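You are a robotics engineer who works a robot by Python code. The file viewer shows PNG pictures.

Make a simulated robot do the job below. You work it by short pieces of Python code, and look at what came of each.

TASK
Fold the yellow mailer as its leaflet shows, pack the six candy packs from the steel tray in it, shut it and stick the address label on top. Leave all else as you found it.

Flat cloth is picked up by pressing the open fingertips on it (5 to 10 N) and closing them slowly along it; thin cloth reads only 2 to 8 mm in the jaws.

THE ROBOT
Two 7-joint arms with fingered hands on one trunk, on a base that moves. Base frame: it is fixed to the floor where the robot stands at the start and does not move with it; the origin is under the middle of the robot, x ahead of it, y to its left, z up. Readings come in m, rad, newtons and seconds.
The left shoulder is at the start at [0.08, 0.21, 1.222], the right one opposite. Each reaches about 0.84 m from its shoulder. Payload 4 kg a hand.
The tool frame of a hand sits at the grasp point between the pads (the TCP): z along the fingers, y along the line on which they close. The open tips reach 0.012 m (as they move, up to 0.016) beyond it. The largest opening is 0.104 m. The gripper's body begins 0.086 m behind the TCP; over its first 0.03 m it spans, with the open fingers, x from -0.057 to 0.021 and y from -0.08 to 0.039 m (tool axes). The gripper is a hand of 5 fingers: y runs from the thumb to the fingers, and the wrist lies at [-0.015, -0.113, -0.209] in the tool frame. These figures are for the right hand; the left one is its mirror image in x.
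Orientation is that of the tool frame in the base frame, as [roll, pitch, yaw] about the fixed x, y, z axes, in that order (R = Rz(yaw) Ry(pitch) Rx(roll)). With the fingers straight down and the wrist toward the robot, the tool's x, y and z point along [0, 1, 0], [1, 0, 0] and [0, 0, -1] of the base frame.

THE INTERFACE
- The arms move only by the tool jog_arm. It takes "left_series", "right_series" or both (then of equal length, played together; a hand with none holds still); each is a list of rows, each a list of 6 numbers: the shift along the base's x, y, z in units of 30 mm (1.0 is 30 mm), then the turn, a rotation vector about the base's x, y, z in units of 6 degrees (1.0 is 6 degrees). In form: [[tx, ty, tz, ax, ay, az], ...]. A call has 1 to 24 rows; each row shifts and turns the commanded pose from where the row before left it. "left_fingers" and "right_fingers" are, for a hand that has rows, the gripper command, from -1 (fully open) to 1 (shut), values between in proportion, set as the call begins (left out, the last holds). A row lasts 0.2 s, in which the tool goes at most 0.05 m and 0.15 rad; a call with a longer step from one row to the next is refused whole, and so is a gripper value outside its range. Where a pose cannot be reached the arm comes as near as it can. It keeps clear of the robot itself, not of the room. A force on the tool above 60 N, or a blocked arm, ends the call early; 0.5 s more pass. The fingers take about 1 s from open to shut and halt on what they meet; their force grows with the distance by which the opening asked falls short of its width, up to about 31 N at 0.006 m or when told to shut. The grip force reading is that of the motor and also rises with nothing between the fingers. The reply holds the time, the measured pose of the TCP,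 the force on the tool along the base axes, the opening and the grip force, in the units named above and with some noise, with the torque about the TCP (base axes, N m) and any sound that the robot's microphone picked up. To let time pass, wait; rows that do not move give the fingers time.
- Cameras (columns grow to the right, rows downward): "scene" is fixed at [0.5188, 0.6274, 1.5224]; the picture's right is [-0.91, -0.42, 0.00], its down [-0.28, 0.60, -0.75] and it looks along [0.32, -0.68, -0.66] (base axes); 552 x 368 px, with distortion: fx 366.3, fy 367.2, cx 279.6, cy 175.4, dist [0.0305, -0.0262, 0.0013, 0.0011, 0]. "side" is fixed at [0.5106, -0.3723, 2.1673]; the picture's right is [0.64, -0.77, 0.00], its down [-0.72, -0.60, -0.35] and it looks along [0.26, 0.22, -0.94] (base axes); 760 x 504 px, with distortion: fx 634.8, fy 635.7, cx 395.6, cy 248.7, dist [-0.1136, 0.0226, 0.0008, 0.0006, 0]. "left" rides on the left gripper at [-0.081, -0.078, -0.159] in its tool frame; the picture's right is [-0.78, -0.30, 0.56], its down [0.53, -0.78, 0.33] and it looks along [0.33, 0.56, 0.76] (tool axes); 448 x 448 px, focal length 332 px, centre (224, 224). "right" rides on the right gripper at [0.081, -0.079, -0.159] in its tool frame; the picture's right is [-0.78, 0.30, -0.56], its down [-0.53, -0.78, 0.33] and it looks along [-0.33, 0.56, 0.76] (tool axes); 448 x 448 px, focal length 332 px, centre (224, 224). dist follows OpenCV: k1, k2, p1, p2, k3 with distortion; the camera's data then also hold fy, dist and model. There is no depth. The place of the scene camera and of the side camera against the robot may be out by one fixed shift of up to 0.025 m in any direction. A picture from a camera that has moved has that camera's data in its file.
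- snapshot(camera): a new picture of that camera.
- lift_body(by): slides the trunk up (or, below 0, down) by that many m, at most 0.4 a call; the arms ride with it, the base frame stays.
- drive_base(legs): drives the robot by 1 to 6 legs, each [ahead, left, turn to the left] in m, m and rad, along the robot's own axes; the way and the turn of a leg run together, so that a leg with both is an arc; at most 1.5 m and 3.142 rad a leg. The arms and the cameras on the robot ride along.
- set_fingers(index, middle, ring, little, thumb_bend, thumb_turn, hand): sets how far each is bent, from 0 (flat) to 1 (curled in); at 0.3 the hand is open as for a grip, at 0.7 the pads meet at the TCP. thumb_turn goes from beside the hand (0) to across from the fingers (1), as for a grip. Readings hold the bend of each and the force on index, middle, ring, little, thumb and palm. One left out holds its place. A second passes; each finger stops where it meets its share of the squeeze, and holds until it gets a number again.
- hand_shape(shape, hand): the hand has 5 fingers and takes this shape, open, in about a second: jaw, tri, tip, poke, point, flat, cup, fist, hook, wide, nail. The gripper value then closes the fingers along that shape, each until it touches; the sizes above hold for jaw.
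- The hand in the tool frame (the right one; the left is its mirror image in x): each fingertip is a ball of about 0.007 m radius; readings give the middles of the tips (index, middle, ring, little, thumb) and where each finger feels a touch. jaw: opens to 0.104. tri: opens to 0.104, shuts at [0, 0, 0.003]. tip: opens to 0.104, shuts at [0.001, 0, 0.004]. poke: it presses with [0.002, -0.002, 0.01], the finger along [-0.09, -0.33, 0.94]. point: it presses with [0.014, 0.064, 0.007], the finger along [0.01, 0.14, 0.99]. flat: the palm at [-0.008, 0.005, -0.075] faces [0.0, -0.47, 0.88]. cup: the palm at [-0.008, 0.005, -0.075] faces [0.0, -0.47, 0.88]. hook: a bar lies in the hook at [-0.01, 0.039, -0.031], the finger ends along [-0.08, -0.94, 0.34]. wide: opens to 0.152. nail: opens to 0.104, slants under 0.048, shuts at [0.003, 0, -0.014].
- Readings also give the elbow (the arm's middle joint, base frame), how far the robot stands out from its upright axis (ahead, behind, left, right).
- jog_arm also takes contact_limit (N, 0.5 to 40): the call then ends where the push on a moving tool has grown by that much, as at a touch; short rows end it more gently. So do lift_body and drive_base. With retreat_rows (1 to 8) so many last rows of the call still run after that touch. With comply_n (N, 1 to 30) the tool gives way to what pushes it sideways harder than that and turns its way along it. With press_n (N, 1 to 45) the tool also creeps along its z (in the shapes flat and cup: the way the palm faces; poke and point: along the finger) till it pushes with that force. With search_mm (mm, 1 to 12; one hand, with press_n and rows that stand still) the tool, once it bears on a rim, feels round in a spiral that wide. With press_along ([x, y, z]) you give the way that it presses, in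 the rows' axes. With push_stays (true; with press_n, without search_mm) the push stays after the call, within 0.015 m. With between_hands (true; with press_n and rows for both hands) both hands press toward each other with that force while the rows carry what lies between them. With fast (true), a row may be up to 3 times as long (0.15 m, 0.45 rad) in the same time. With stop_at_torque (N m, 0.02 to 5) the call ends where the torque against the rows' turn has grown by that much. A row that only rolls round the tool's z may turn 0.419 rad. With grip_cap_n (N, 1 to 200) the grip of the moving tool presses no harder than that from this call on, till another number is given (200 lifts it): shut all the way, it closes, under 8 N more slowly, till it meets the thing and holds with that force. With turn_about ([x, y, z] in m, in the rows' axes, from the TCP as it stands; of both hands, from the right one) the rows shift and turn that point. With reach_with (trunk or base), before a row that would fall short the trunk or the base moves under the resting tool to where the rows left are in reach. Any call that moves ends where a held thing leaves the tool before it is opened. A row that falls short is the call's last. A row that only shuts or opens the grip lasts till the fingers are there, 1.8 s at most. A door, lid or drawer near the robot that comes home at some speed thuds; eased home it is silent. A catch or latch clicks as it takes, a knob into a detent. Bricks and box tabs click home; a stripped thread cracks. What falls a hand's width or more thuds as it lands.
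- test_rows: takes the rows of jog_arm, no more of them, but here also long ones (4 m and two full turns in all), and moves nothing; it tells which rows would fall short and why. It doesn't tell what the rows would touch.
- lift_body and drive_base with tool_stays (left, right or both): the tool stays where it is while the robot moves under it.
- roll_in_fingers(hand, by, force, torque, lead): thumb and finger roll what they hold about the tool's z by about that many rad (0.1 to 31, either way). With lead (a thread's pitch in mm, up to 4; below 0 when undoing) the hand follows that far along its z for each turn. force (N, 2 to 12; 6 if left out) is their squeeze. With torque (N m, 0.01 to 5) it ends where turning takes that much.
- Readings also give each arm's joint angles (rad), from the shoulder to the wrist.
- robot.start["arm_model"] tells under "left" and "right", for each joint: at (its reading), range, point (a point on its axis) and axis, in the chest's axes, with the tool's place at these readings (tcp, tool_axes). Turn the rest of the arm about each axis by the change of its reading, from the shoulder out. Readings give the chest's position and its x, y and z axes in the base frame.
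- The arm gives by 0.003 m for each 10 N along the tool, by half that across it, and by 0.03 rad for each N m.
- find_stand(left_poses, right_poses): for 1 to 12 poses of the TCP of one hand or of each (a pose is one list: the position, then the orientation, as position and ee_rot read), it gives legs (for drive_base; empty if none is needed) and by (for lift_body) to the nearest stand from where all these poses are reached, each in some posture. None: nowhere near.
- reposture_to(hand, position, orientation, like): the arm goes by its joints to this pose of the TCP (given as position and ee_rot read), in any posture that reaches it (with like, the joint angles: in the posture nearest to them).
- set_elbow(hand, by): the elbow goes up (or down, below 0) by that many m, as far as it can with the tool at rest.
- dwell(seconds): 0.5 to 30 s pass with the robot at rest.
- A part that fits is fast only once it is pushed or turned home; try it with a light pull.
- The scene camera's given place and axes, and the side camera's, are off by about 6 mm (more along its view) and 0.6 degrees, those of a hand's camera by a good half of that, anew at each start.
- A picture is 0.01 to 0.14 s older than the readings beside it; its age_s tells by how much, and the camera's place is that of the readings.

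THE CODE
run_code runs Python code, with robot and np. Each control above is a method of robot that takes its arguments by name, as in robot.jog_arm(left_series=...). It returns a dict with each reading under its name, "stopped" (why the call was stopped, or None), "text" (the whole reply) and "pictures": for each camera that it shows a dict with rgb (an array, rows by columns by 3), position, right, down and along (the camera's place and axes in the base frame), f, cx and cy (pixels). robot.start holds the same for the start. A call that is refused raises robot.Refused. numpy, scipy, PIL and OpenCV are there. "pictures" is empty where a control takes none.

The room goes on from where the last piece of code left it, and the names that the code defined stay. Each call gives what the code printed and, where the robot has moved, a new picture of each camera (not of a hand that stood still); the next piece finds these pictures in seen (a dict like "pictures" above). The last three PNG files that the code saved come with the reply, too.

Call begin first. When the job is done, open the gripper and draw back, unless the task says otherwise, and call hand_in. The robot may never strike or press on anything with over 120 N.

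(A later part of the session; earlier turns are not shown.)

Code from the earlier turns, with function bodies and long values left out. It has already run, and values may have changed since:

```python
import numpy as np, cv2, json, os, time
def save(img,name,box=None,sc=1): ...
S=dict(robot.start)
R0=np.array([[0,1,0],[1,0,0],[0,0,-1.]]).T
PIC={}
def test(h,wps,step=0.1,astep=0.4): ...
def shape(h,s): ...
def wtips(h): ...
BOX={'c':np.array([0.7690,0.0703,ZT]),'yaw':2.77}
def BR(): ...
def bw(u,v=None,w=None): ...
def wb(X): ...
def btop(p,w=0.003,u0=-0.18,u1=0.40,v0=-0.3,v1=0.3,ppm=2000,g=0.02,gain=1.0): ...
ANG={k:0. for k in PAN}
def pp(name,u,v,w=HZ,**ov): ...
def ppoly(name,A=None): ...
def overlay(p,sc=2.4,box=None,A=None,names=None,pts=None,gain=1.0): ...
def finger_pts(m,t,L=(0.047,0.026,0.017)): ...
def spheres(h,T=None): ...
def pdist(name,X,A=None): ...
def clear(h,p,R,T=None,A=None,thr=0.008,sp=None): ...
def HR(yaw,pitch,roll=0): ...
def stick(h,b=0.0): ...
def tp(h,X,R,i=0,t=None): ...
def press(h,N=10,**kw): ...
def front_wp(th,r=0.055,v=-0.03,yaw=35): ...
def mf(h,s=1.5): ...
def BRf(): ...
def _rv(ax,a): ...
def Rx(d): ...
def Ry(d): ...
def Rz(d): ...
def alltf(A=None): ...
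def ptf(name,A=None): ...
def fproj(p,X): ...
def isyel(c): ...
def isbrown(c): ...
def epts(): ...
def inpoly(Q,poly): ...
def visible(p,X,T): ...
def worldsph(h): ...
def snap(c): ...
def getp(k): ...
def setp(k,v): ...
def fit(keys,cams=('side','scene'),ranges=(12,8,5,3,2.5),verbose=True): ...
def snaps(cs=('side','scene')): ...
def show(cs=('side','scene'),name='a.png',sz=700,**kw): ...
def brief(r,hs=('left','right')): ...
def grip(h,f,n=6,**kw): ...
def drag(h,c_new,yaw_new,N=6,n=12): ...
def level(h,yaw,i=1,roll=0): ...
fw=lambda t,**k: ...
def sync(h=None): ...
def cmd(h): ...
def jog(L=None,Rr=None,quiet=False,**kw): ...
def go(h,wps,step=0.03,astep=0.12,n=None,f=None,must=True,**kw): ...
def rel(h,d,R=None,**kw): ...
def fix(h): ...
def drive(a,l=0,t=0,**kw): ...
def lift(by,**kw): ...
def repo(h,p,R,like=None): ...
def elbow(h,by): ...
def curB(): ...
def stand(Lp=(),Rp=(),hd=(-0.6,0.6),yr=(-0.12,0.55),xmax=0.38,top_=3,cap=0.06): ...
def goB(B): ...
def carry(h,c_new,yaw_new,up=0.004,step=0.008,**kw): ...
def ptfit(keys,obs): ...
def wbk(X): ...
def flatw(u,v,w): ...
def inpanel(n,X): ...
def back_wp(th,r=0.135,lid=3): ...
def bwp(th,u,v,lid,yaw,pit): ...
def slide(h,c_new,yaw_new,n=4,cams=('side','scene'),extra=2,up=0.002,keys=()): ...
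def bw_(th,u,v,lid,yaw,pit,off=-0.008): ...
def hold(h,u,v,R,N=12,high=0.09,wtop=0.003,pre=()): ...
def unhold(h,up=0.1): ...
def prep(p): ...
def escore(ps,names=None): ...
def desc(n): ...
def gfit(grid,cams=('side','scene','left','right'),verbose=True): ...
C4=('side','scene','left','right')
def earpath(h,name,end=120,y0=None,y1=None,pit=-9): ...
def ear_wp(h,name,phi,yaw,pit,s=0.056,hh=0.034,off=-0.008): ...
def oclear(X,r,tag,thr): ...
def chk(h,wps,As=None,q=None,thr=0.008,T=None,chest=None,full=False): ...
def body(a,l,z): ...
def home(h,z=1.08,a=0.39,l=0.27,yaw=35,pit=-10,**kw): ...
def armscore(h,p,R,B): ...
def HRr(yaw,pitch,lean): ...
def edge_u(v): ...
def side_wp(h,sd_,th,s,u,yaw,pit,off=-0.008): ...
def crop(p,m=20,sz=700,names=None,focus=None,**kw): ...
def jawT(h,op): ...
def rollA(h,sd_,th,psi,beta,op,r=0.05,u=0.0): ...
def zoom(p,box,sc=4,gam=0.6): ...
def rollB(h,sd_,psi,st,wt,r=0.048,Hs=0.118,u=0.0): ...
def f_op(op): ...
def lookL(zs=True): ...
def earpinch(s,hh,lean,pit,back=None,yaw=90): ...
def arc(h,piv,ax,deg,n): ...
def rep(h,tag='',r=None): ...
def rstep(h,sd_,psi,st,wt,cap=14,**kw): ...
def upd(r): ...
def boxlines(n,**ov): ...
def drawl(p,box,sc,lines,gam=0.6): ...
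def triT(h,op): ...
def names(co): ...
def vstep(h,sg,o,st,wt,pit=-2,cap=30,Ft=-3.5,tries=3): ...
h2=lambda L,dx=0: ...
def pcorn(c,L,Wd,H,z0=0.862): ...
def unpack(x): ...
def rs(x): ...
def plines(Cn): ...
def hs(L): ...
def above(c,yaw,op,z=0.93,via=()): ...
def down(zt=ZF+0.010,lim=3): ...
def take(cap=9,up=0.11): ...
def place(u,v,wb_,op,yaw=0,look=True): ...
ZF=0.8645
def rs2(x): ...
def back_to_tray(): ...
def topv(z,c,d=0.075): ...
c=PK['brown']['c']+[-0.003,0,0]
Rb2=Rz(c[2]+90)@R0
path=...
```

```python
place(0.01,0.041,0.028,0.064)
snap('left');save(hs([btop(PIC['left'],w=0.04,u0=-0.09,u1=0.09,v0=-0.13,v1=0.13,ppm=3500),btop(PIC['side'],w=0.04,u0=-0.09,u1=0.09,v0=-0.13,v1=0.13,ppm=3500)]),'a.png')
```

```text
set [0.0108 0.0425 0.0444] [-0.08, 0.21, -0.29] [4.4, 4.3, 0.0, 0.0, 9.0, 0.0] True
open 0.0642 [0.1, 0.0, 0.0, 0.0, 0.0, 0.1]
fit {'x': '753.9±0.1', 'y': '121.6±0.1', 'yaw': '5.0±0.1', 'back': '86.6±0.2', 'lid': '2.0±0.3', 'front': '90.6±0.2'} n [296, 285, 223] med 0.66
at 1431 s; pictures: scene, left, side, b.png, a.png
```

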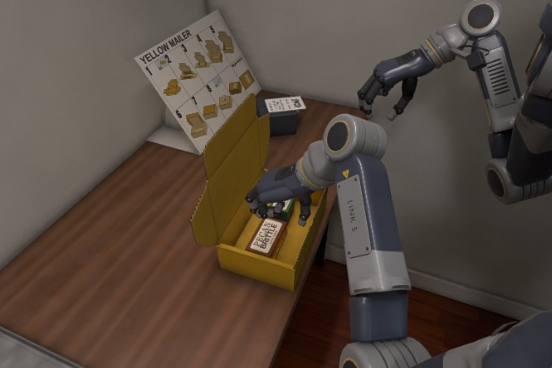

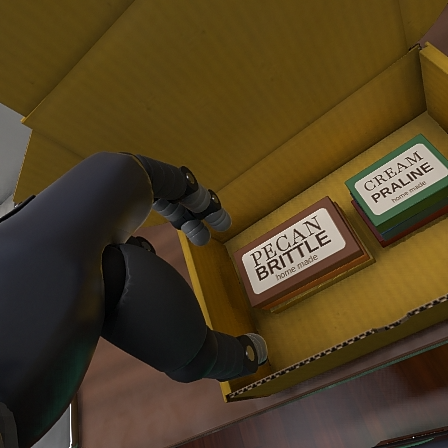

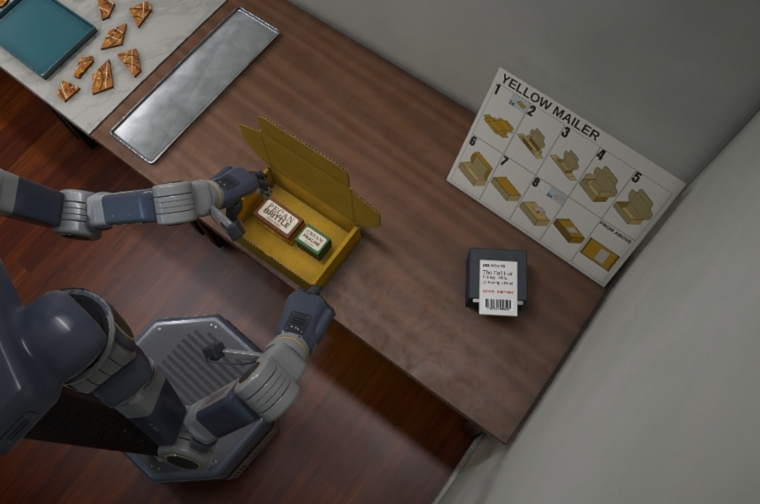

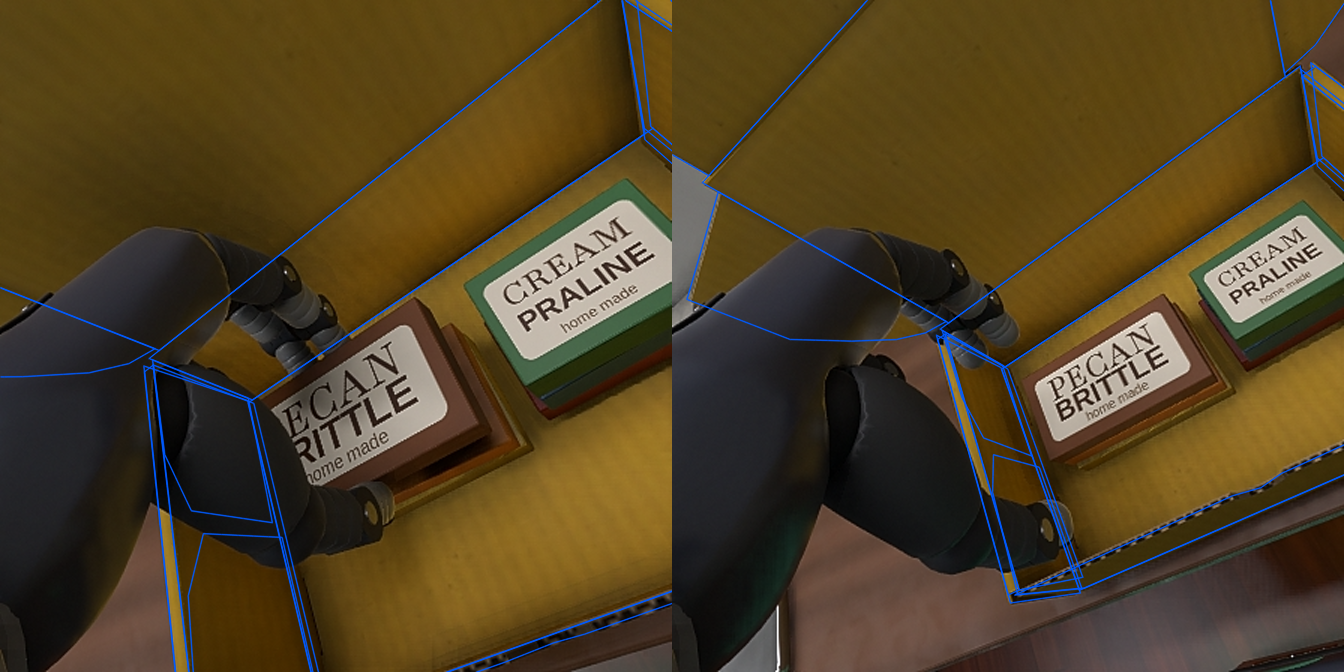

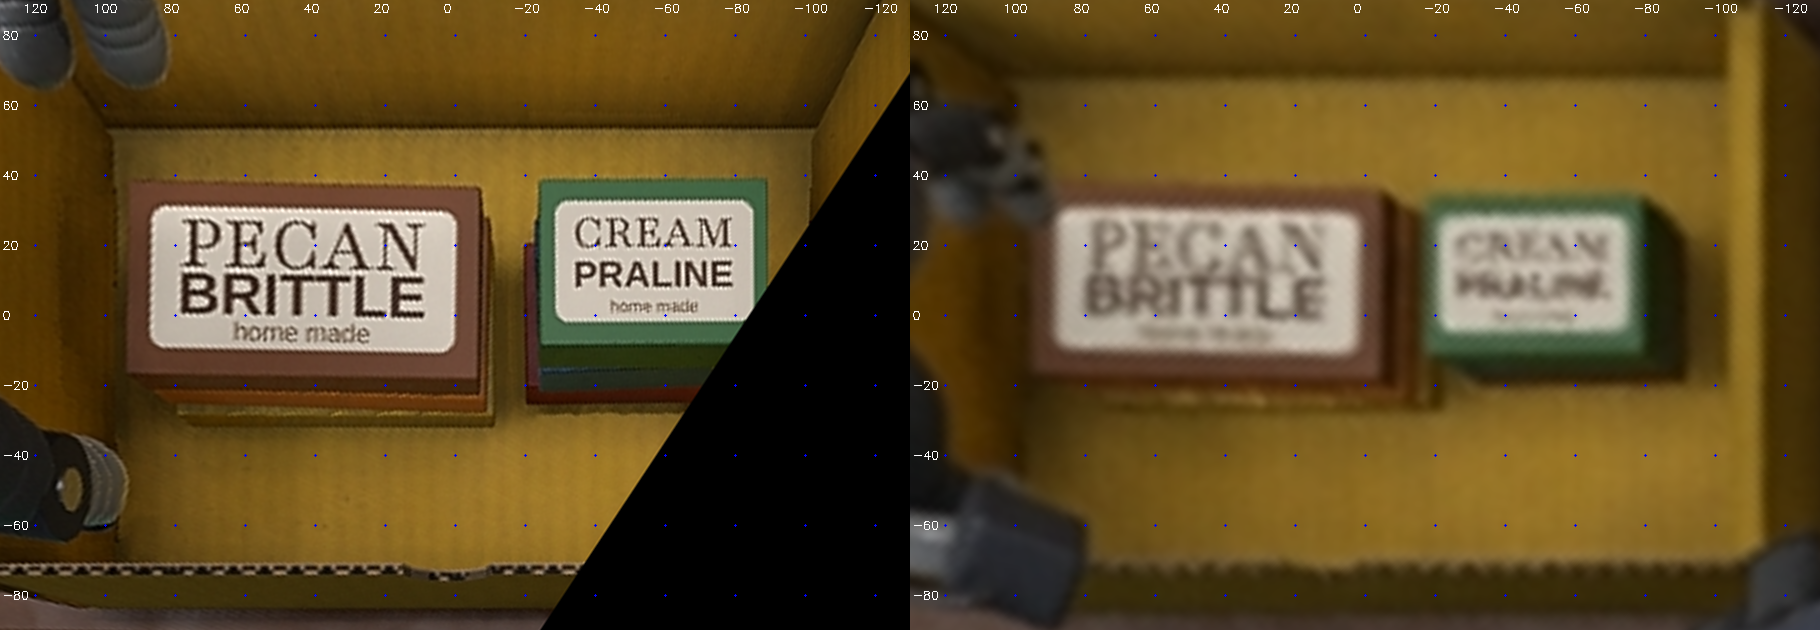

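```python
PACKS=[((-0.018,0.037),(-0.008,0.093),0.045),((-0.013,0.033),(-0.084,-0.02),0.059)]
def pclear(h,p,R,T=None):
    C,r,tag=spheres(h,T);X=wb(p+C@R.T);best=(9,'')
    for (u0,u1),(v0,v1),w1 in PACKS:
        d=np.sqrt(np.maximum(0,np.maximum(u0-X[:,0],X[:,0]-u1))**2+np.maximum(0,np.maximum(v0-X[:,1],X[:,1]-v1))**2+np.maximum(0,X[:,2]-w1)**2)-r
        if d.min()<best[0]: best=(round(float(d.min()),3),tag[d.argmin()])
    return best
def hh(pl,Tl,pr,Tr):
    a=spheres('left',Tl);b=spheres('right',Tr);X=pl[0]+a[0]@pl[1].T;Y=pr[0]+b[0]@pr[1].T
    return round(float((np.linalg.norm(X[:,None]-Y[None],axis=2)-a[1][:,None]-b[1][None]).min()),3)
RS=BR()@Rx(-15)@np.array([[0,1,0],[0,0,1],[1,0,0.]])
opS=0.03
def sup(gap=0.0,out=0.0): return tp('right',pp('lid',0.1515+0.132,-0.102-out,0.003+0.0065+gap),RS,t=jawT('right',opS)[4])
print(np.round(BR().T@RS,2))
opT=0.085
def tuckw(tau,d=0.05,v=0.05,pit=-5): return tp('left',pp('tuck',0.3055+d,v,-0.0068,tuck=tau),HR(0,pit),t=(triT('left',opT)[0]+triT('left',opT)[1])/2)
TA=[-18,0,20,40,60,80,102]
for t_ in TA:
    A={**ANG,'tuck':max(t_,0)}
    print(t_,clear('left',*tuckw(t_),T=triT('left',opT),A=A,thr=0.01),clear('right',*sup(),T=jawT('right',opS),A=A,thr=0.008),hh(tuckw(t_),triT('left',opT),sup(),jawT('right',opS)))
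def wingw(h,phi,s=0.066,d=0.047,pit=-50,T=None,A0=None):
    sg=1 if h=='left' else -1;n='wingL' if h=='left' else 'wingR';T=triT(h,0.002) if T is None else T
    A={**ANG,**(A0 or {}),n:phi};R=HR(-sg*np.interp(phi,[0,90,130],[108,88,75]),pit);sp=spheres(h,T)
    for off in np.arange(0.03,0.0,-0.0005):
        X=pp(n,0.1515+s,sg*(0.1115+d),-off,**A);p=X-R@T[0]
        dd=pdist(n,p+sp[0]@R.T,A)-sp[1]
        if dd.min()<=-0.0005: break
    return (p,R),sp[2][dd.argmin()],off
for ph in (0,30,60,90,110,128):
    w,tg,off=wingw('left',ph,A0={'tuck':68});print(ph,np.round(wb(w[0]),3),tg,round(off,4),clear('left',*w,T=triT('left',0.002),A={**ANG,'tuck':68,'wingL':ph},thr=0.01))
holdw=lambda h:(bw(-0.052,0.1195 if h=='left' else -0.1195,0.047),HR(-90 if h=='left' else 90,0))
B=stand([tuckw(-18),tuckw(102),wingw('left',0)[0],wingw('left',128)[0],holdw('left')],[sup(),sup(0.005,0.09),wingw('right',0)[0],wingw('right',128)[0],holdw('right')],hd=(-0.3,0.3),xmax=0.30)
```

```text
[[ 0.    1.    0.  ]
 [ 0.26  0.    0.97]
 [ 0.97  0.   -0.26]]
-18 {'tuck': ('middle2', 9)} {'lid': ('thumb3', -1), 'wingR': ('thumb3', 4)} 0.14
0 {'tuck': ('middle2', -4)} {'lid': ('thumb3', -1), 'wingR': ('thumb3', 4)} 0.144
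20 {'tuck': ('middle3', 0)} {'lid': ('thumb3', -1), 'wingR': ('thumb3', 4)} 0.147
40 {'tuck': ('middle3', 0)} {'lid': ('thumb3', -1), 'wingR': ('thumb3', 4)} 0.145
60 {'tuck': ('middle3', 0)} {'lid': ('thumb3', -1), 'wingR': ('thumb3', 4)} 0.143
80 {'tuck': ('middle3', 0)} {'lid': ('thumb3', -1), 'wingR': ('thumb3', 4)} 0.14
102 {'tuck': ('middle3', 0)} {'lid': ('thumb3', -1), 'tuck': ('thumb3', 6), 'wingR': ('thumb3', 4)} 0.137
0 [0.104 0.164 0.136] index2 0.0075 {'wingL': ('index2', -1)}
30 [0.077 0.163 0.137] index3 0.0065 {'wingL': ('index3', -1)}
60 [0.056 0.149 0.137] index3 0.0065 {'wingL': ('index3', -1)}
90 [0.045 0.128 0.138] index3 0.0065 {'wingL': ('index3', -1)}
110 [0.043 0.115 0.138] middle3 0.01 {'wingL': ('middle3', -1)}
128 [0.044 0.104 0.138] middle3 0.0135 {'wingL': ('middle3', -1)}
[0.3  0.08 0.   1.16] m=-0.026 ['0.03/90', '0.02/90', '-0.03/135', '0.05/75', '0.05/105', '0.07/0', '0.07/0', '-0.02/-45', '0.05/75', '0.05/105']
[0.3  0.08 0.15 1.16] m=-0.027 ['0.03/-45', '0.02/90', '-0.02/-45', '0.05/75', '0.05/105', '0.07/0', '0.07/15', '-0.03/135', '0.05/75', '0.05/105']
[0.3  0.12 0.15 1.06] m=-0.027 ['0.03/-45', '0.00/90', '-0.03/-15', '0.06/45', '0.05/75', '0.07/30', '0.07/30', '-0.03/30', '0.05/45', '0.04/75']
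[0.28 0.27 0.01 1.32] m=-0.142 ['0.05/90', '0.05/105', '-0.02/-45', '0.06/45', '0.06/60', '0.07/15', '0.02/-45', '-0.14/-45', '0.01/90', '0.04/135']
at 1431 s; pictures: none, as the robot has not moved
```

```python
def wingw(h,phi,s=0.066,d=0.047,pit=-36,T=None,A0=None):
    sg=1 if h=='left' else -1;n='wingL' if h=='left' else 'wingR';T=triT(h,0.002) if T is None else T
    A={**ANG,**(A0 or {}),n:phi};R=HR(-sg*np.interp(phi,[0,30,90,130],[99,95,85,72]),pit);sp=spheres(h,T)
    for off in np.arange(0.03,0.0,-0.0005):
        X=pp(n,0.1515+s,sg*(0.1115+d),-off,**A);p=X-R@T[0]
        dd=pdist(n,p+sp[0]@R.T,A)-sp[1]
        if dd.min()<=-0.0005: break
    return (p,R),sp[2][dd.argmin()],off
for ph in (0,30,60,90,110,128):
    w,tg,off=wingw('left',ph,A0={'tuck':68});print(ph,np.round(wb(w[0]),3),tg,round(off,4),clear('left',*w,T=triT('left',0.002),A={**ANG,'tuck':68,'wingL':ph},thr=0.01))
B=stand([tuckw(-18),tuckw(102),wingw('left',-10)[0],wingw('left',128)[0]],[sup(),sup(0.005,0.09),holdw('right')],hd=(-0.3,0.3),xmax=0.30)
B_=stand([tuckw(-18),tuckw(102)],[sup(),sup(0.005,0.09)],hd=(-0.3,0.3),xmax=0.30)
```

```text
0 [0.106 0.166 0.138] index1 0.011 {'wingL': ('index1', -1)}
30 [0.078 0.165 0.139] index2 0.0085 {'wingL': ('index2', -1)}
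60 [0.057 0.152 0.139] index2 0.0085 {'wingL': ('index2', -1)}
90 [0.045 0.13  0.14 ] index2 0.008 {'wingL': ('index2', -1)}
110 [0.043 0.115 0.14 ] middle3 0.009 {'wingL': ('middle3', -1)}
128 [0.044 0.104 0.14 ] middle3 0.0125 {'lid': ('little1', 8), 'wingL': ('middle3', -1)}
[ 0.3   0.24 -0.15  1.31] m=0.032 ['0.04/105', '0.03/105', '0.03/120', '0.06/45', '0.07/0', '0.04/-15', '0.04/135']
[0.3  0.28 0.   1.31] m=0.031 ['0.04/105', '0.04/105', '0.03/90', '0.06/30', '0.07/15', '0.03/0', '0.04/135']
[0.3  0.28 0.   1.26] m=0.030 ['0.03/90', '0.03/105', '0.03/105', '0.06/30', '0.07/15', '0.05/15', '0.04/120']
[0.28 0.27 0.01 1.32] m=0.018 ['0.05/90', '0.05/105', '0.02/60', '0.06/45', '0.07/15', '0.02/-45', '0.04/135']
[0.27 0.12 0.15 1.41] m=0.060 ['0.06/15', '0.06/15', '0.07/15', '0.06/-15']
[0.27 0.12 0.3  1.41] m=0.066 ['0.07/15', '0.07/15', '0.07/15', '0.07/30']
[0.3  0.12 0.3  1.41] m=0.063 ['0.06/15', '0.06/15', '0.07/15', '0.07/30']
[0.28 0.27 0.01 1.32] m=0.022 ['0.05/90', '0.05/105', '0.07/15', '0.02/-45']
at 1431 s; pictures: none, as the robot has not moved
```

```python
home('left',z=1.1,a=0.37,l=0.24,yaw=20)
goB([0.27,0.13,0.2,1.41])
shape('right','jaw');grip('right',f_op(opS),n=6,grip_cap_n=30,quiet=True)
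snaps(C4);fit(['x','y','yaw','back','lid','front','tuck','wingL','wingR'],cams=C4,ranges=(5,3,2))
RS=BR()@Rx(-15)@np.array([[0,1,0],[0,0,1],[1,0,0.]])
pr=[(bw(0.0,-0.24,0.25),BR()@Rz(15)@Rx(-35)@np.array([[0,1,0],[0,0,1],[1,0,0.]])),sup(0.012,0.10),sup(0.012,0.0),sup(0.001)]
chk('right',pr,T=jawT('right',opS),thr=0.012,full=True);test('right',pr)
pl=[(bw(-0.02,0.1,0.35),HR(-10,-8)),(tuckw(-18)[0]+[0,0,0.05],tuckw(-18)[1]),tuckw(-18),tuckw(50),tuckw(102)]
chk('left',pl,T=triT('left',opT),thr=0.012,full=True);test('left',pl)
```

```text
t=1435.4 L p=[0.6491 0.5127 1.1893] F=[-0.2 -0.3 -0.1] w=0.0642 ff=[0.1, 0.0, 0.0, 0.0, 0.0, 0.1] | R p=[ 0.6131 -0.0877  1.1886] F=[ 0.5 -0.9 -0.1] w=0.0358 ff=[0.1, 0.1, 0.0, 0.0, 0.1, 0.0] 
chest [0.285, 0.2679, 1.4114]
t=1437.6 L p=[0.5827 0.4392 1.1888] F=[-0.5  0.2 -0.6] w=0.0642 ff=[0.0, 0.1, 0.0, 0.0, 0.1, 0.0] | R p=[ 0.6627 -0.157   1.1891] F=[0.3 0.  0.4] w=0.0358 ff=[0.0, 0.1, 0.0, 0.1, 0.0, 0.0] 
stand [0.2734 0.1297 0.195  1.4114]
fit {'x': '754.0±0.1', 'y': '122.4±0.1', 'yaw': '5.2±0.0', 'back': '86.7±0.2', 'lid': '1.6±0.3', 'front': '90.2±0.2', 'tuck': '2.4±0.5', 'wingL': '0.2±0.6', 'wingR': '1.2±0.5'} n [397, 307, 117, 260] med 0.63
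0 [ 0.776 -0.117  1.11 ]  [ 1.3  0.6 -0.7  1.2  1.5 -1.6 -0.3] {}
1 [ 0.862 -0.074  1.068]  [ 1.   0.6 -0.6  0.8  1.7 -1.3 -0.4] {}
2 [0.853 0.026 1.068]  [ 0.9  0.4 -0.7  1.1  1.7 -1.1 -0.2] {'lid': 'thumb3:12'}
3 [0.864 0.027 1.067]  [ 0.9  0.5 -0.7  1.   1.7 -1.1 -0.2] {'lid': 'thumb3:1', 'wingR': 'thumb3:5'}
every row is in reach
right fingertips at the last pose, as now bent (base frame): [[0.885, 0.034, 1.072], [0.884, 0.03, 1.056], [0.887, 0.022, 1.042], [0.89, 0.007, 1.03], [0.84, 0.027, 1.066]]
0 [0.725 0.22  1.21 ]  [-0.3  0.6 -0.3  2.  -0.1 -1.8  0.3] {}
1 [0.812 0.177 1.182]  [-0.4  0.8 -0.3  1.5 -0.2 -1.6  0.5] {}
2 [0.812 0.177 1.132]  [-0.4  0.7 -0.3  1.5 -0.2 -1.5  0.6] {'tuck': 'ring1:8'}
3 [0.755 0.172 1.127]  [-0.4  0.5 -0.3  1.7 -0.3 -1.6  0.6] {}
4 [0.737 0.171 1.087]  [-0.5  0.4 -0.4  1.7 -0.3 -1.5  0.6] {}
every row is in reach
left fingertips at the last pose, as now bent (base frame): [[0.777, 0.166, 1.087], [0.775, 0.183, 1.087], [0.723, 0.195, 1.141], [0.719, 0.206, 1.148], [0.697, 0.167, 1.08]]
at 1442 s; pictures: scene, right, left, side
```

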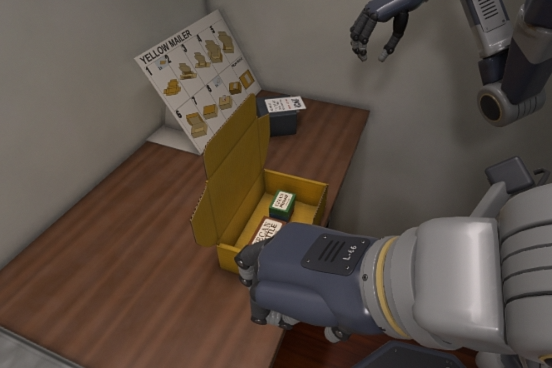

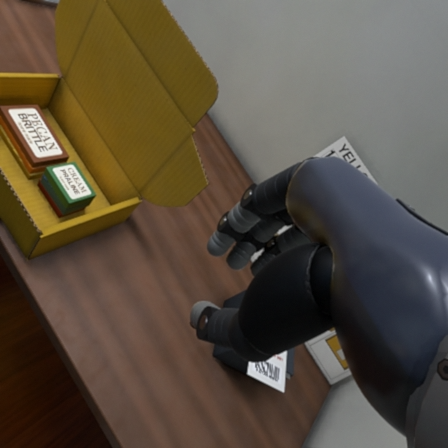

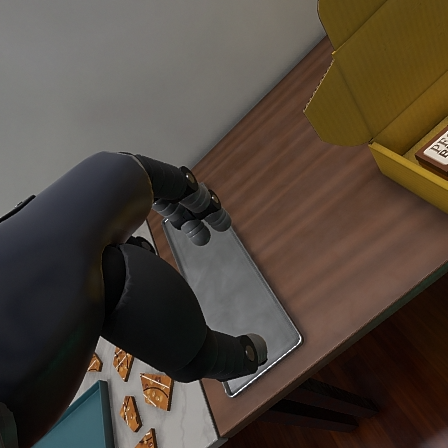

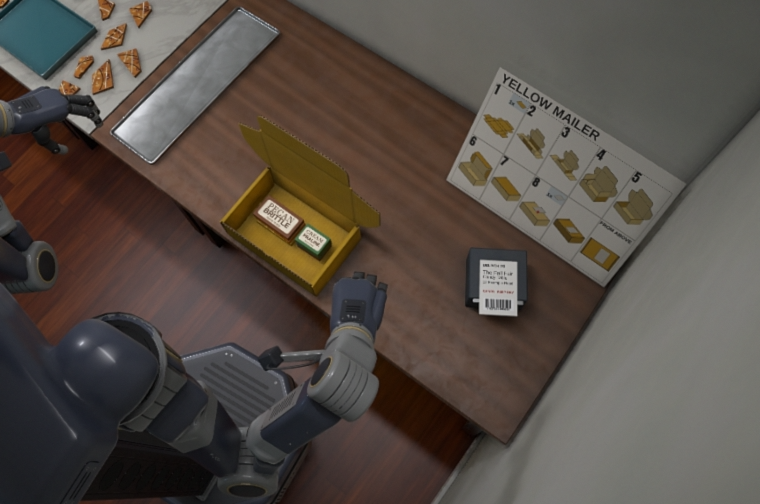

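```python
go('right',pr[:2],quiet=True);fix('right')
go('right',pr[2:3],step=0.01,contact_limit=3,quiet=True);go('right',pr[3:],step=0.003,quiet=True);rep('right')
go('left',pl[:2],f=f_op(opT),quiet=True);fix('left')
go('left',pl[2:3],step=0.008,contact_limit=3,quiet=True);rep('left')
snaps(C4);fit(['x','y','yaw','back','lid','tuck'],cams=C4,ranges=(5,3,2))
show(C4,sz=500)
```

```text
op 0.030 F [-0.3  0.   0.1] Fo [ 0.1  0.2 -0.2] [0.0, 0.0, 0.0, 0.0, 0.0, 0.0] mid [-0.1039  0.1973] th [-0.1024  0.207 ]
 op 0.085 F [-0.1  0.1 -0.1] Fo [0.3 0.2 0.3] [0.0, 0.1, 0.0, 0.0, 0.0, 0.0] mid [0.0606 0.2728] th [0.0505 0.2655]
fit {'x': '754.1±0.1', 'y': '121.3±0.1', 'yaw': '5.2±0.0', 'back': '86.8±0.2', 'lid': '1.6±0.2', 'tuck': '0.5±0.4'} n [334, 342, 164, 181] med 0.58
at 1461 s; pictures: scene, right, left, side, a.png
```

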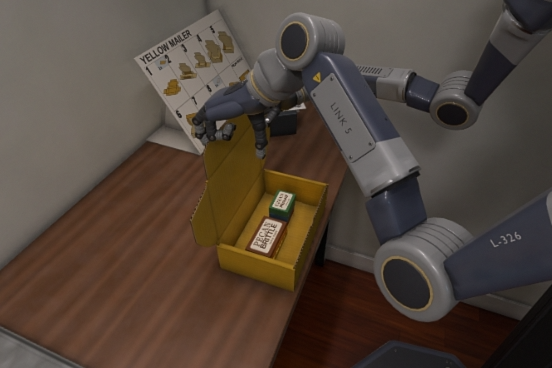

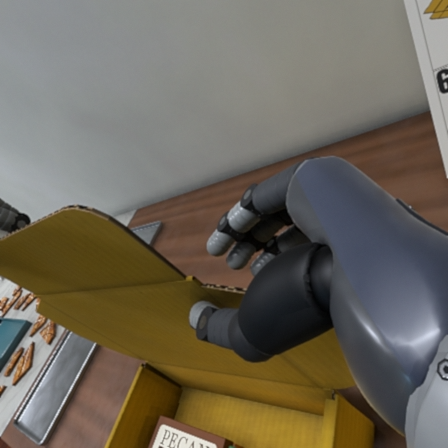

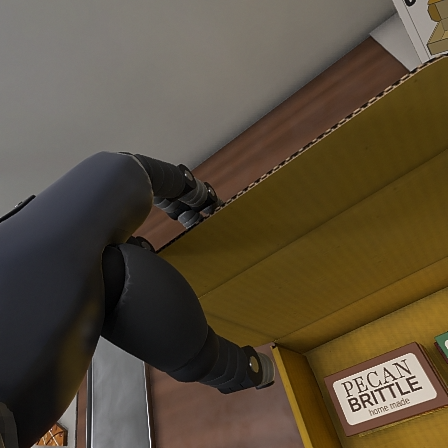

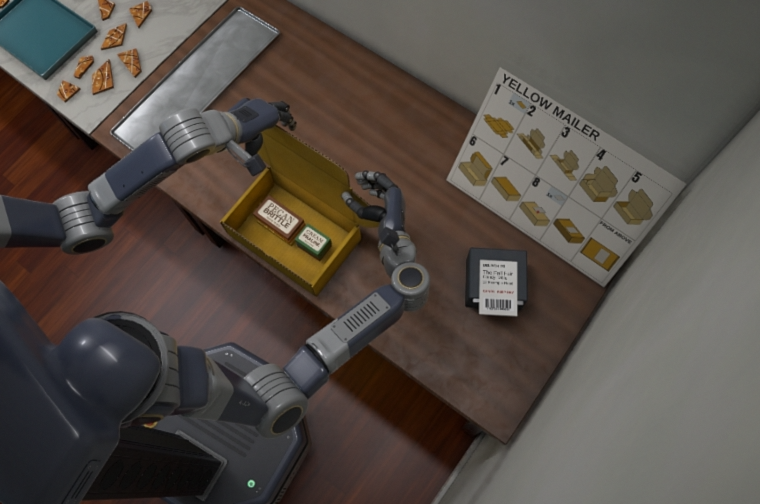

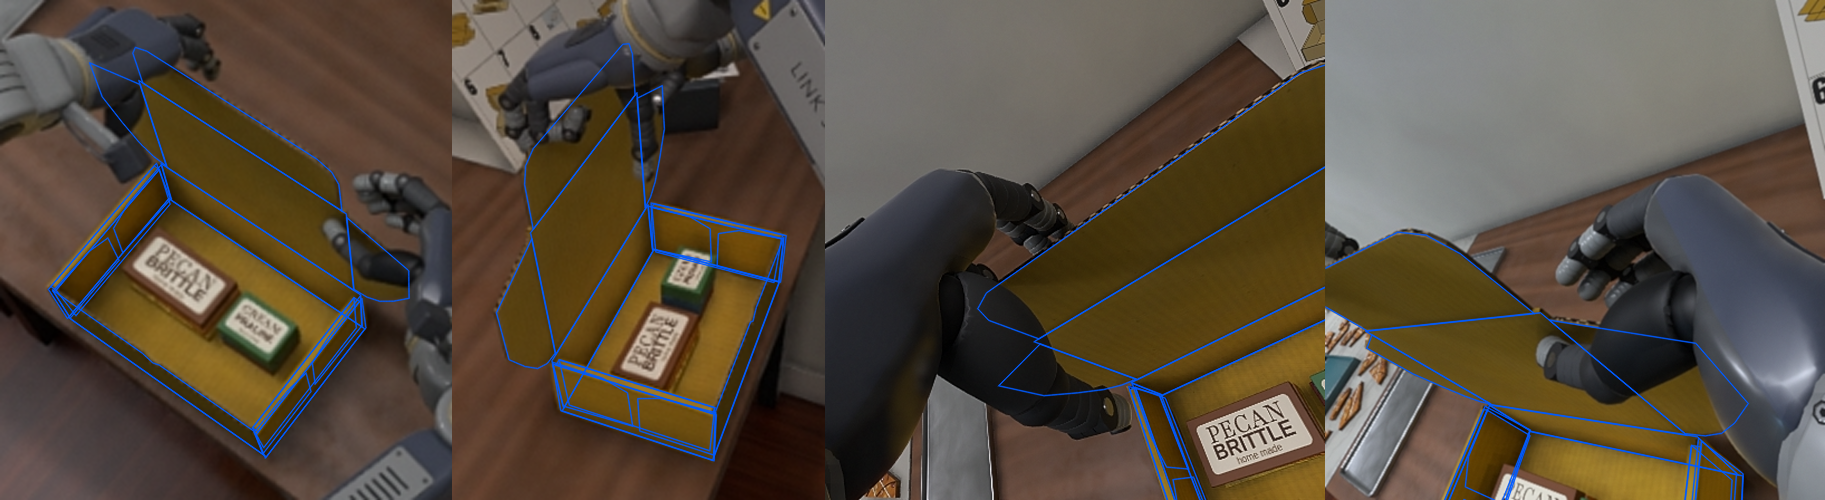

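```python
VT=-0.06
TA=[-18,0,15,30,45,60,75,88,100]
print([hh(tuckw(t_,v=VT),triT('left',opT),cmd('right'),None) for t_ in TA])
r=test('left',[tuckw(t_,v=VT) for t_ in TA])
if 'every row' in r['text']:
    go('left',tuckw(-18,v=VT),step=0.015,quiet=True)
    for t_ in TA[1:5]:
        r=go('left',tuckw(t_,v=VT),step=0.003,quiet=True)
        if rep('left',t_,r)>9: break
    snaps(C4);ANG['tuck']=t_;fit(['x','y','yaw','back','lid','tuck'],cams=C4,ranges=(10,7,5,3,2))
    show(C4,sz=500)
```

```text
[0.054, 0.062, 0.066, 0.064, 0.06, 0.055, 0.05, 0.046, 0.043]
every row is in reach
left fingertips at the last pose, as now bent (base frame): [[0.795, 0.054, 1.089], [0.794, 0.072, 1.089], [0.732, 0.082, 1.143], [0.728, 0.093, 1.15], [0.695, 0.054, 1.081]]
0 op 0.085 F [0.1 0.2 0.3] Fo [-0.8 -0.1 -0.4] [0.1, 0.1, 0.0, 0.0, 0.0, 0.0] mid [-0.0495  0.2772] th [-0.0596  0.2699]
15 op 0.085 F [2.4 0.2 0. ] Fo [-3.4 -0.4 -0.3] [1.7, 0.9, 0.0, 0.0, 0.2, 0.1] mid [-0.0513  0.2793] th [-0.0602  0.2722]
30 op 0.086 F [ 3.2 -0.2  0.1] Fo [-3.   0.6 -1.8] [2.1, 0.5, 0.0, 0.1, 0.1, 0.0] mid [-0.0505  0.2773] th [-0.0599  0.2698]
45 op 0.085 F [ 3.8 -0.2  1. ] Fo [-4.4  1.3 -2.4] [3.4, 0.0, 0.0, 0.0, 0.1, 0.1] mid [-0.0501  0.272 ] th [-0.0601  0.2637]
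fit {'x': '767.3±0.2', 'y': '116.2±0.2', 'yaw': '10.8±0.1', 'back': '99.9±0.2', 'lid': '-8.2±0.4', 'tuck': '29.3±0.8'} n [162, 220, 111, 98] med 1.09
at 1471 s; pictures: scene, left, side, a.png
```

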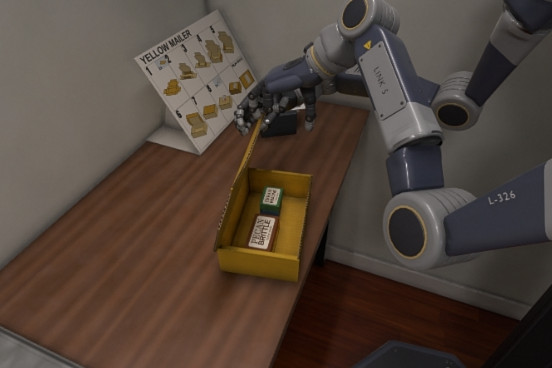

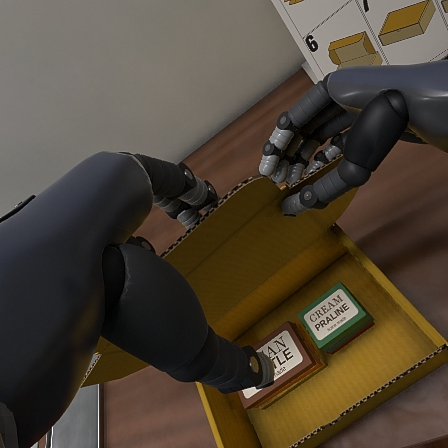

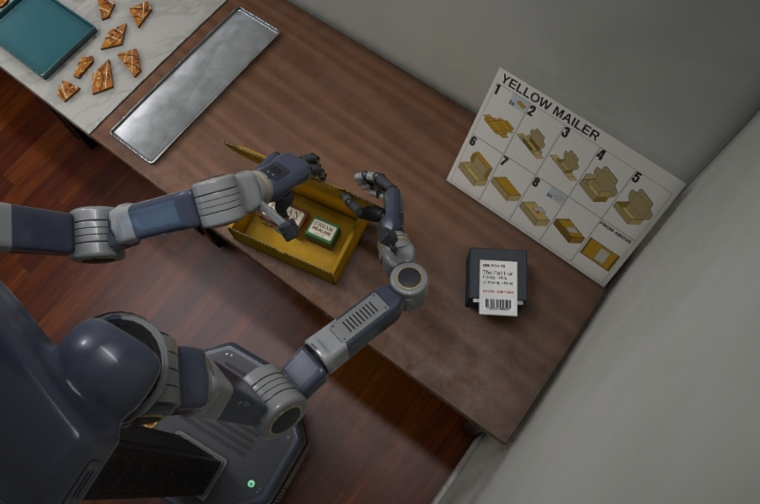

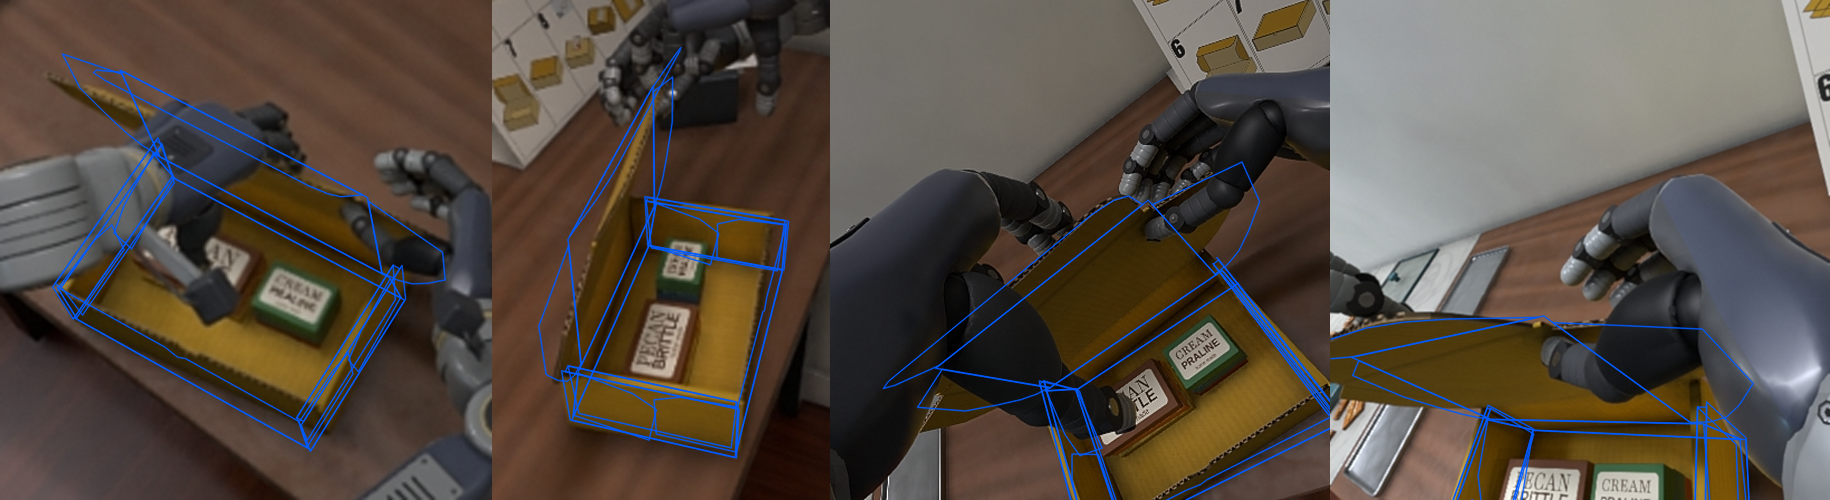

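```python
BOX['c']=np.array([0.7541,0.1213,0.86]);BOX['yaw']=5.2;ANG.update(back=86.8,lid=1.6,tuck=0)
for t_ in [38,30,22,15,7,0,-10,-18]:
    r=go('left',tuckw(t_,v=VT),step=0.0015,quiet=True);rep('left',t_)
snaps(C4)
save(hs([zoom(PIC['side'],(200,100,420,310),3,0.8),zoom(PIC['scene'],(170,80,380,290),3,0.8)]),'b.png')
```

```text
38 op 0.086 F [2.2 0.3 0.6] Fo [-1.9  0.7 -1.7] [2.1, 0.0, 0.0, 0.0, 0.0, 0.0] mid [-0.0495  0.2741] th [-0.0596  0.2664]
30 op 0.085 F [ 1. -0.  0.] Fo [-0.1 -0.1  0.2] [0.5, 0.0, 0.1, 0.1, 0.0, 0.0] mid [-0.0495  0.2771] th [-0.0596  0.2694]
22 op 0.086 F [ 0.4 -0.1  0.2] Fo [ 0.3  0.1 -0.2] [0.4, 0.0, 0.1, 0.0, 0.1, 0.0] mid [-0.0499  0.2783] th [-0.0601  0.2706]
15 op 0.086 F [ 0.4 -0.2  0. ] Fo [-0.3 -0.3 -0.6] [0.3, 0.0, 0.0, 0.0, 0.1, 0.0] mid [-0.0475  0.2802] th [-0.0576  0.2725]
7 op 0.086 F [-0.1  0.   0.3] Fo [ 0.3 -0.2 -0.1] [0.3, 0.0, 0.0, 0.0, 0.0, 0.1] mid [-0.049   0.2798] th [-0.0592  0.2721]
0 op 0.086 F [-0.1  0.   0.4] Fo [-0.3  0.1  0. ] [0.1, 0.0, 0.0, 0.1, 0.0, 0.1] mid [-0.0501  0.2789] th [-0.0603  0.2712]
-10 op 0.086 F [0.3 0.  0.1] Fo [-0.1 -0.2  0. ] [0.0, 0.0, 0.1, 0.1, 0.0, 0.0] mid [-0.0492  0.2772] th [-0.0594  0.2695]
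-18 op 0.086 F [-0.3  0.   0.2] Fo [ 0.1  0.  -0.2] [0.1, 0.0, 0.0, 0.1, 0.1, 0.1] mid [-0.0499  0.273 ] th [-0.06    0.2653]
at 1486 s; pictures: scene, left, side, b.png
```

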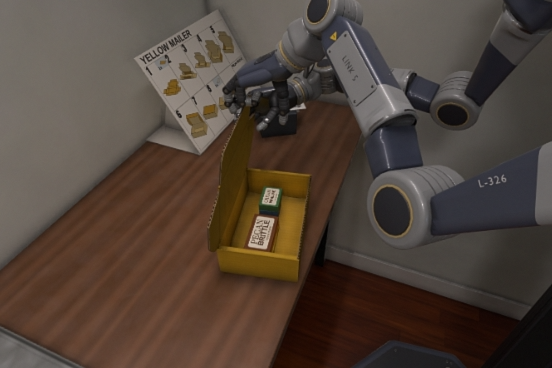

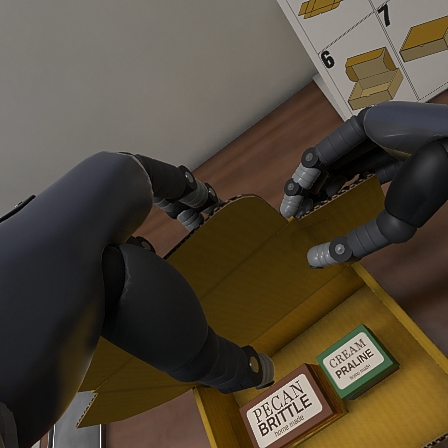

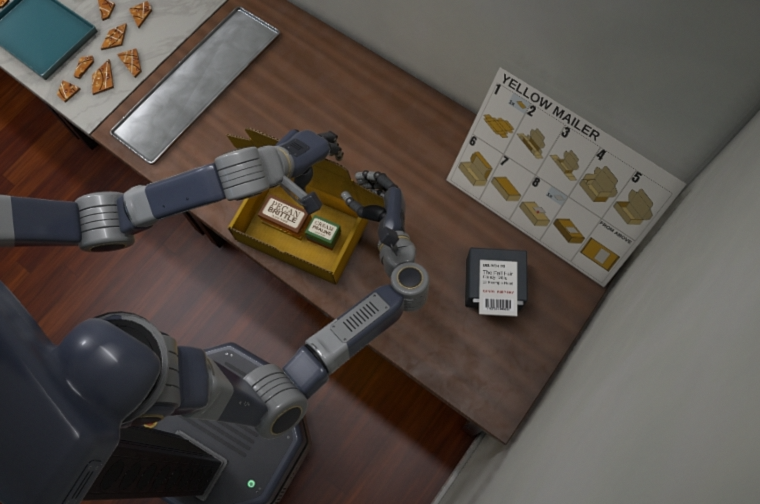

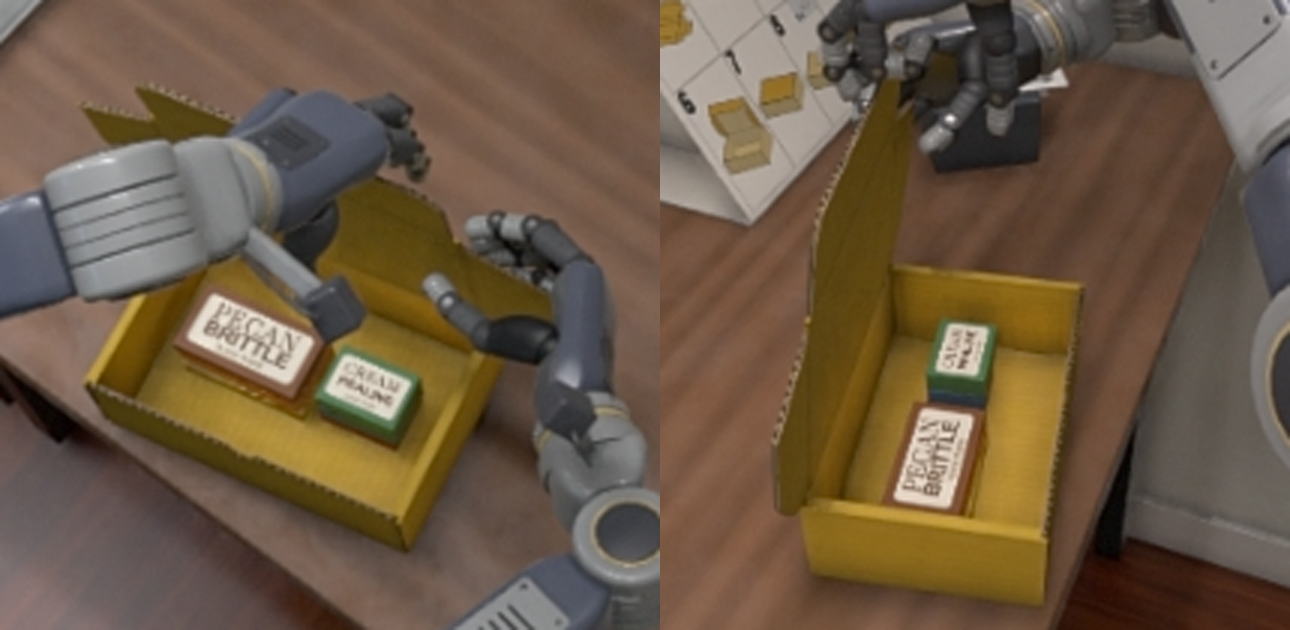

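```python
ANG.update(back=88,lid=3,tuck=2)
gfit({'x':np.arange(760,790,5),'y':np.arange(105,128,5),'yaw':np.arange(12,23,2)},cams=('side','scene'))
fit(['x','y','yaw','back','lid','tuck','front','wingL','wingR'],cams=C4,ranges=(12,8,5,3,2))
show(C4,sz=500)
```

```text
gfit ['x', 'y', 'yaw'] [(169, [775.0, 115.0, 18.0]), (165, [775.0, 115.0, 16.0]), (158, [775.0, 120.0, 16.0]), (157, [775.0, 120.0, 18.0])]
fit {'x': '776.6±0.1', 'y': '117.2±0.1', 'yaw': '16.3±0.1', 'back': '90.3±0.3', 'lid': '-0.8±0.4', 'tuck': '-210.3±1.0', 'front': '89.9±0.2', 'wingL': '6.3±0.6', 'wingR': '15.2±0.8'} n [189, 340, 102, 96] med 1.04
at 1486 s; pictures: a.png
```

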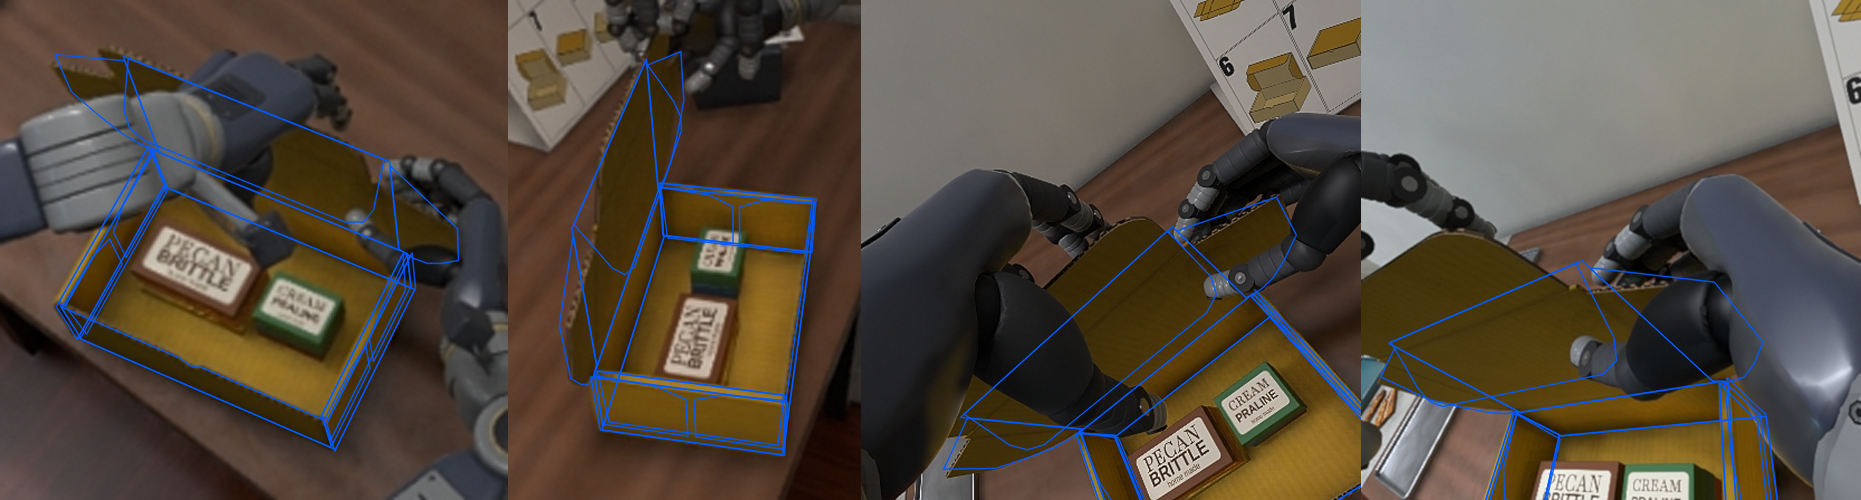

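```python
ANG.update(back=90,lid=5,tuck=2,wingL=0,wingR=0,front=90)
gfit({'lid':np.arange(0,16,2),'tuck':np.arange(-4,13,4)},cams=C4)
gfit({'x':np.arange(773,781,2),'y':np.arange(115,124,2),'yaw':np.arange(15,20,1)},cams=C4)
fit(['x','y','yaw','back','lid','tuck','front','wingL','wingR'],cams=C4,ranges=(5,3,2))
show(C4,sz=500)
```

```text
gfit ['lid', 'tuck'] [(105, [6.0, 4.0]), (71, [6.0, 0.0]), (70, [6.0, 8.0]), (69, [8.0, -4.0])]
gfit ['x', 'y', 'yaw'] [(469, [777.0, 117.0, 16.0]), (442, [775.0, 117.0, 16.0]), (441, [777.0, 115.0, 16.0]), (426, [777.0, 117.0, 17.0])]
fit {'x': '776.7±0.1', 'y': '117.1±0.1', 'yaw': '16.3±0.1', 'back': '90.4±0.2', 'lid': '5.8±0.3', 'tuck': '2.7±0.4', 'front': '89.9±0.2', 'wingL': '0.3±0.5', 'wingR': '0.8±0.7'} n [206, 374, 142, 122] med 0.96
at 1486 s; pictures: a.png
```

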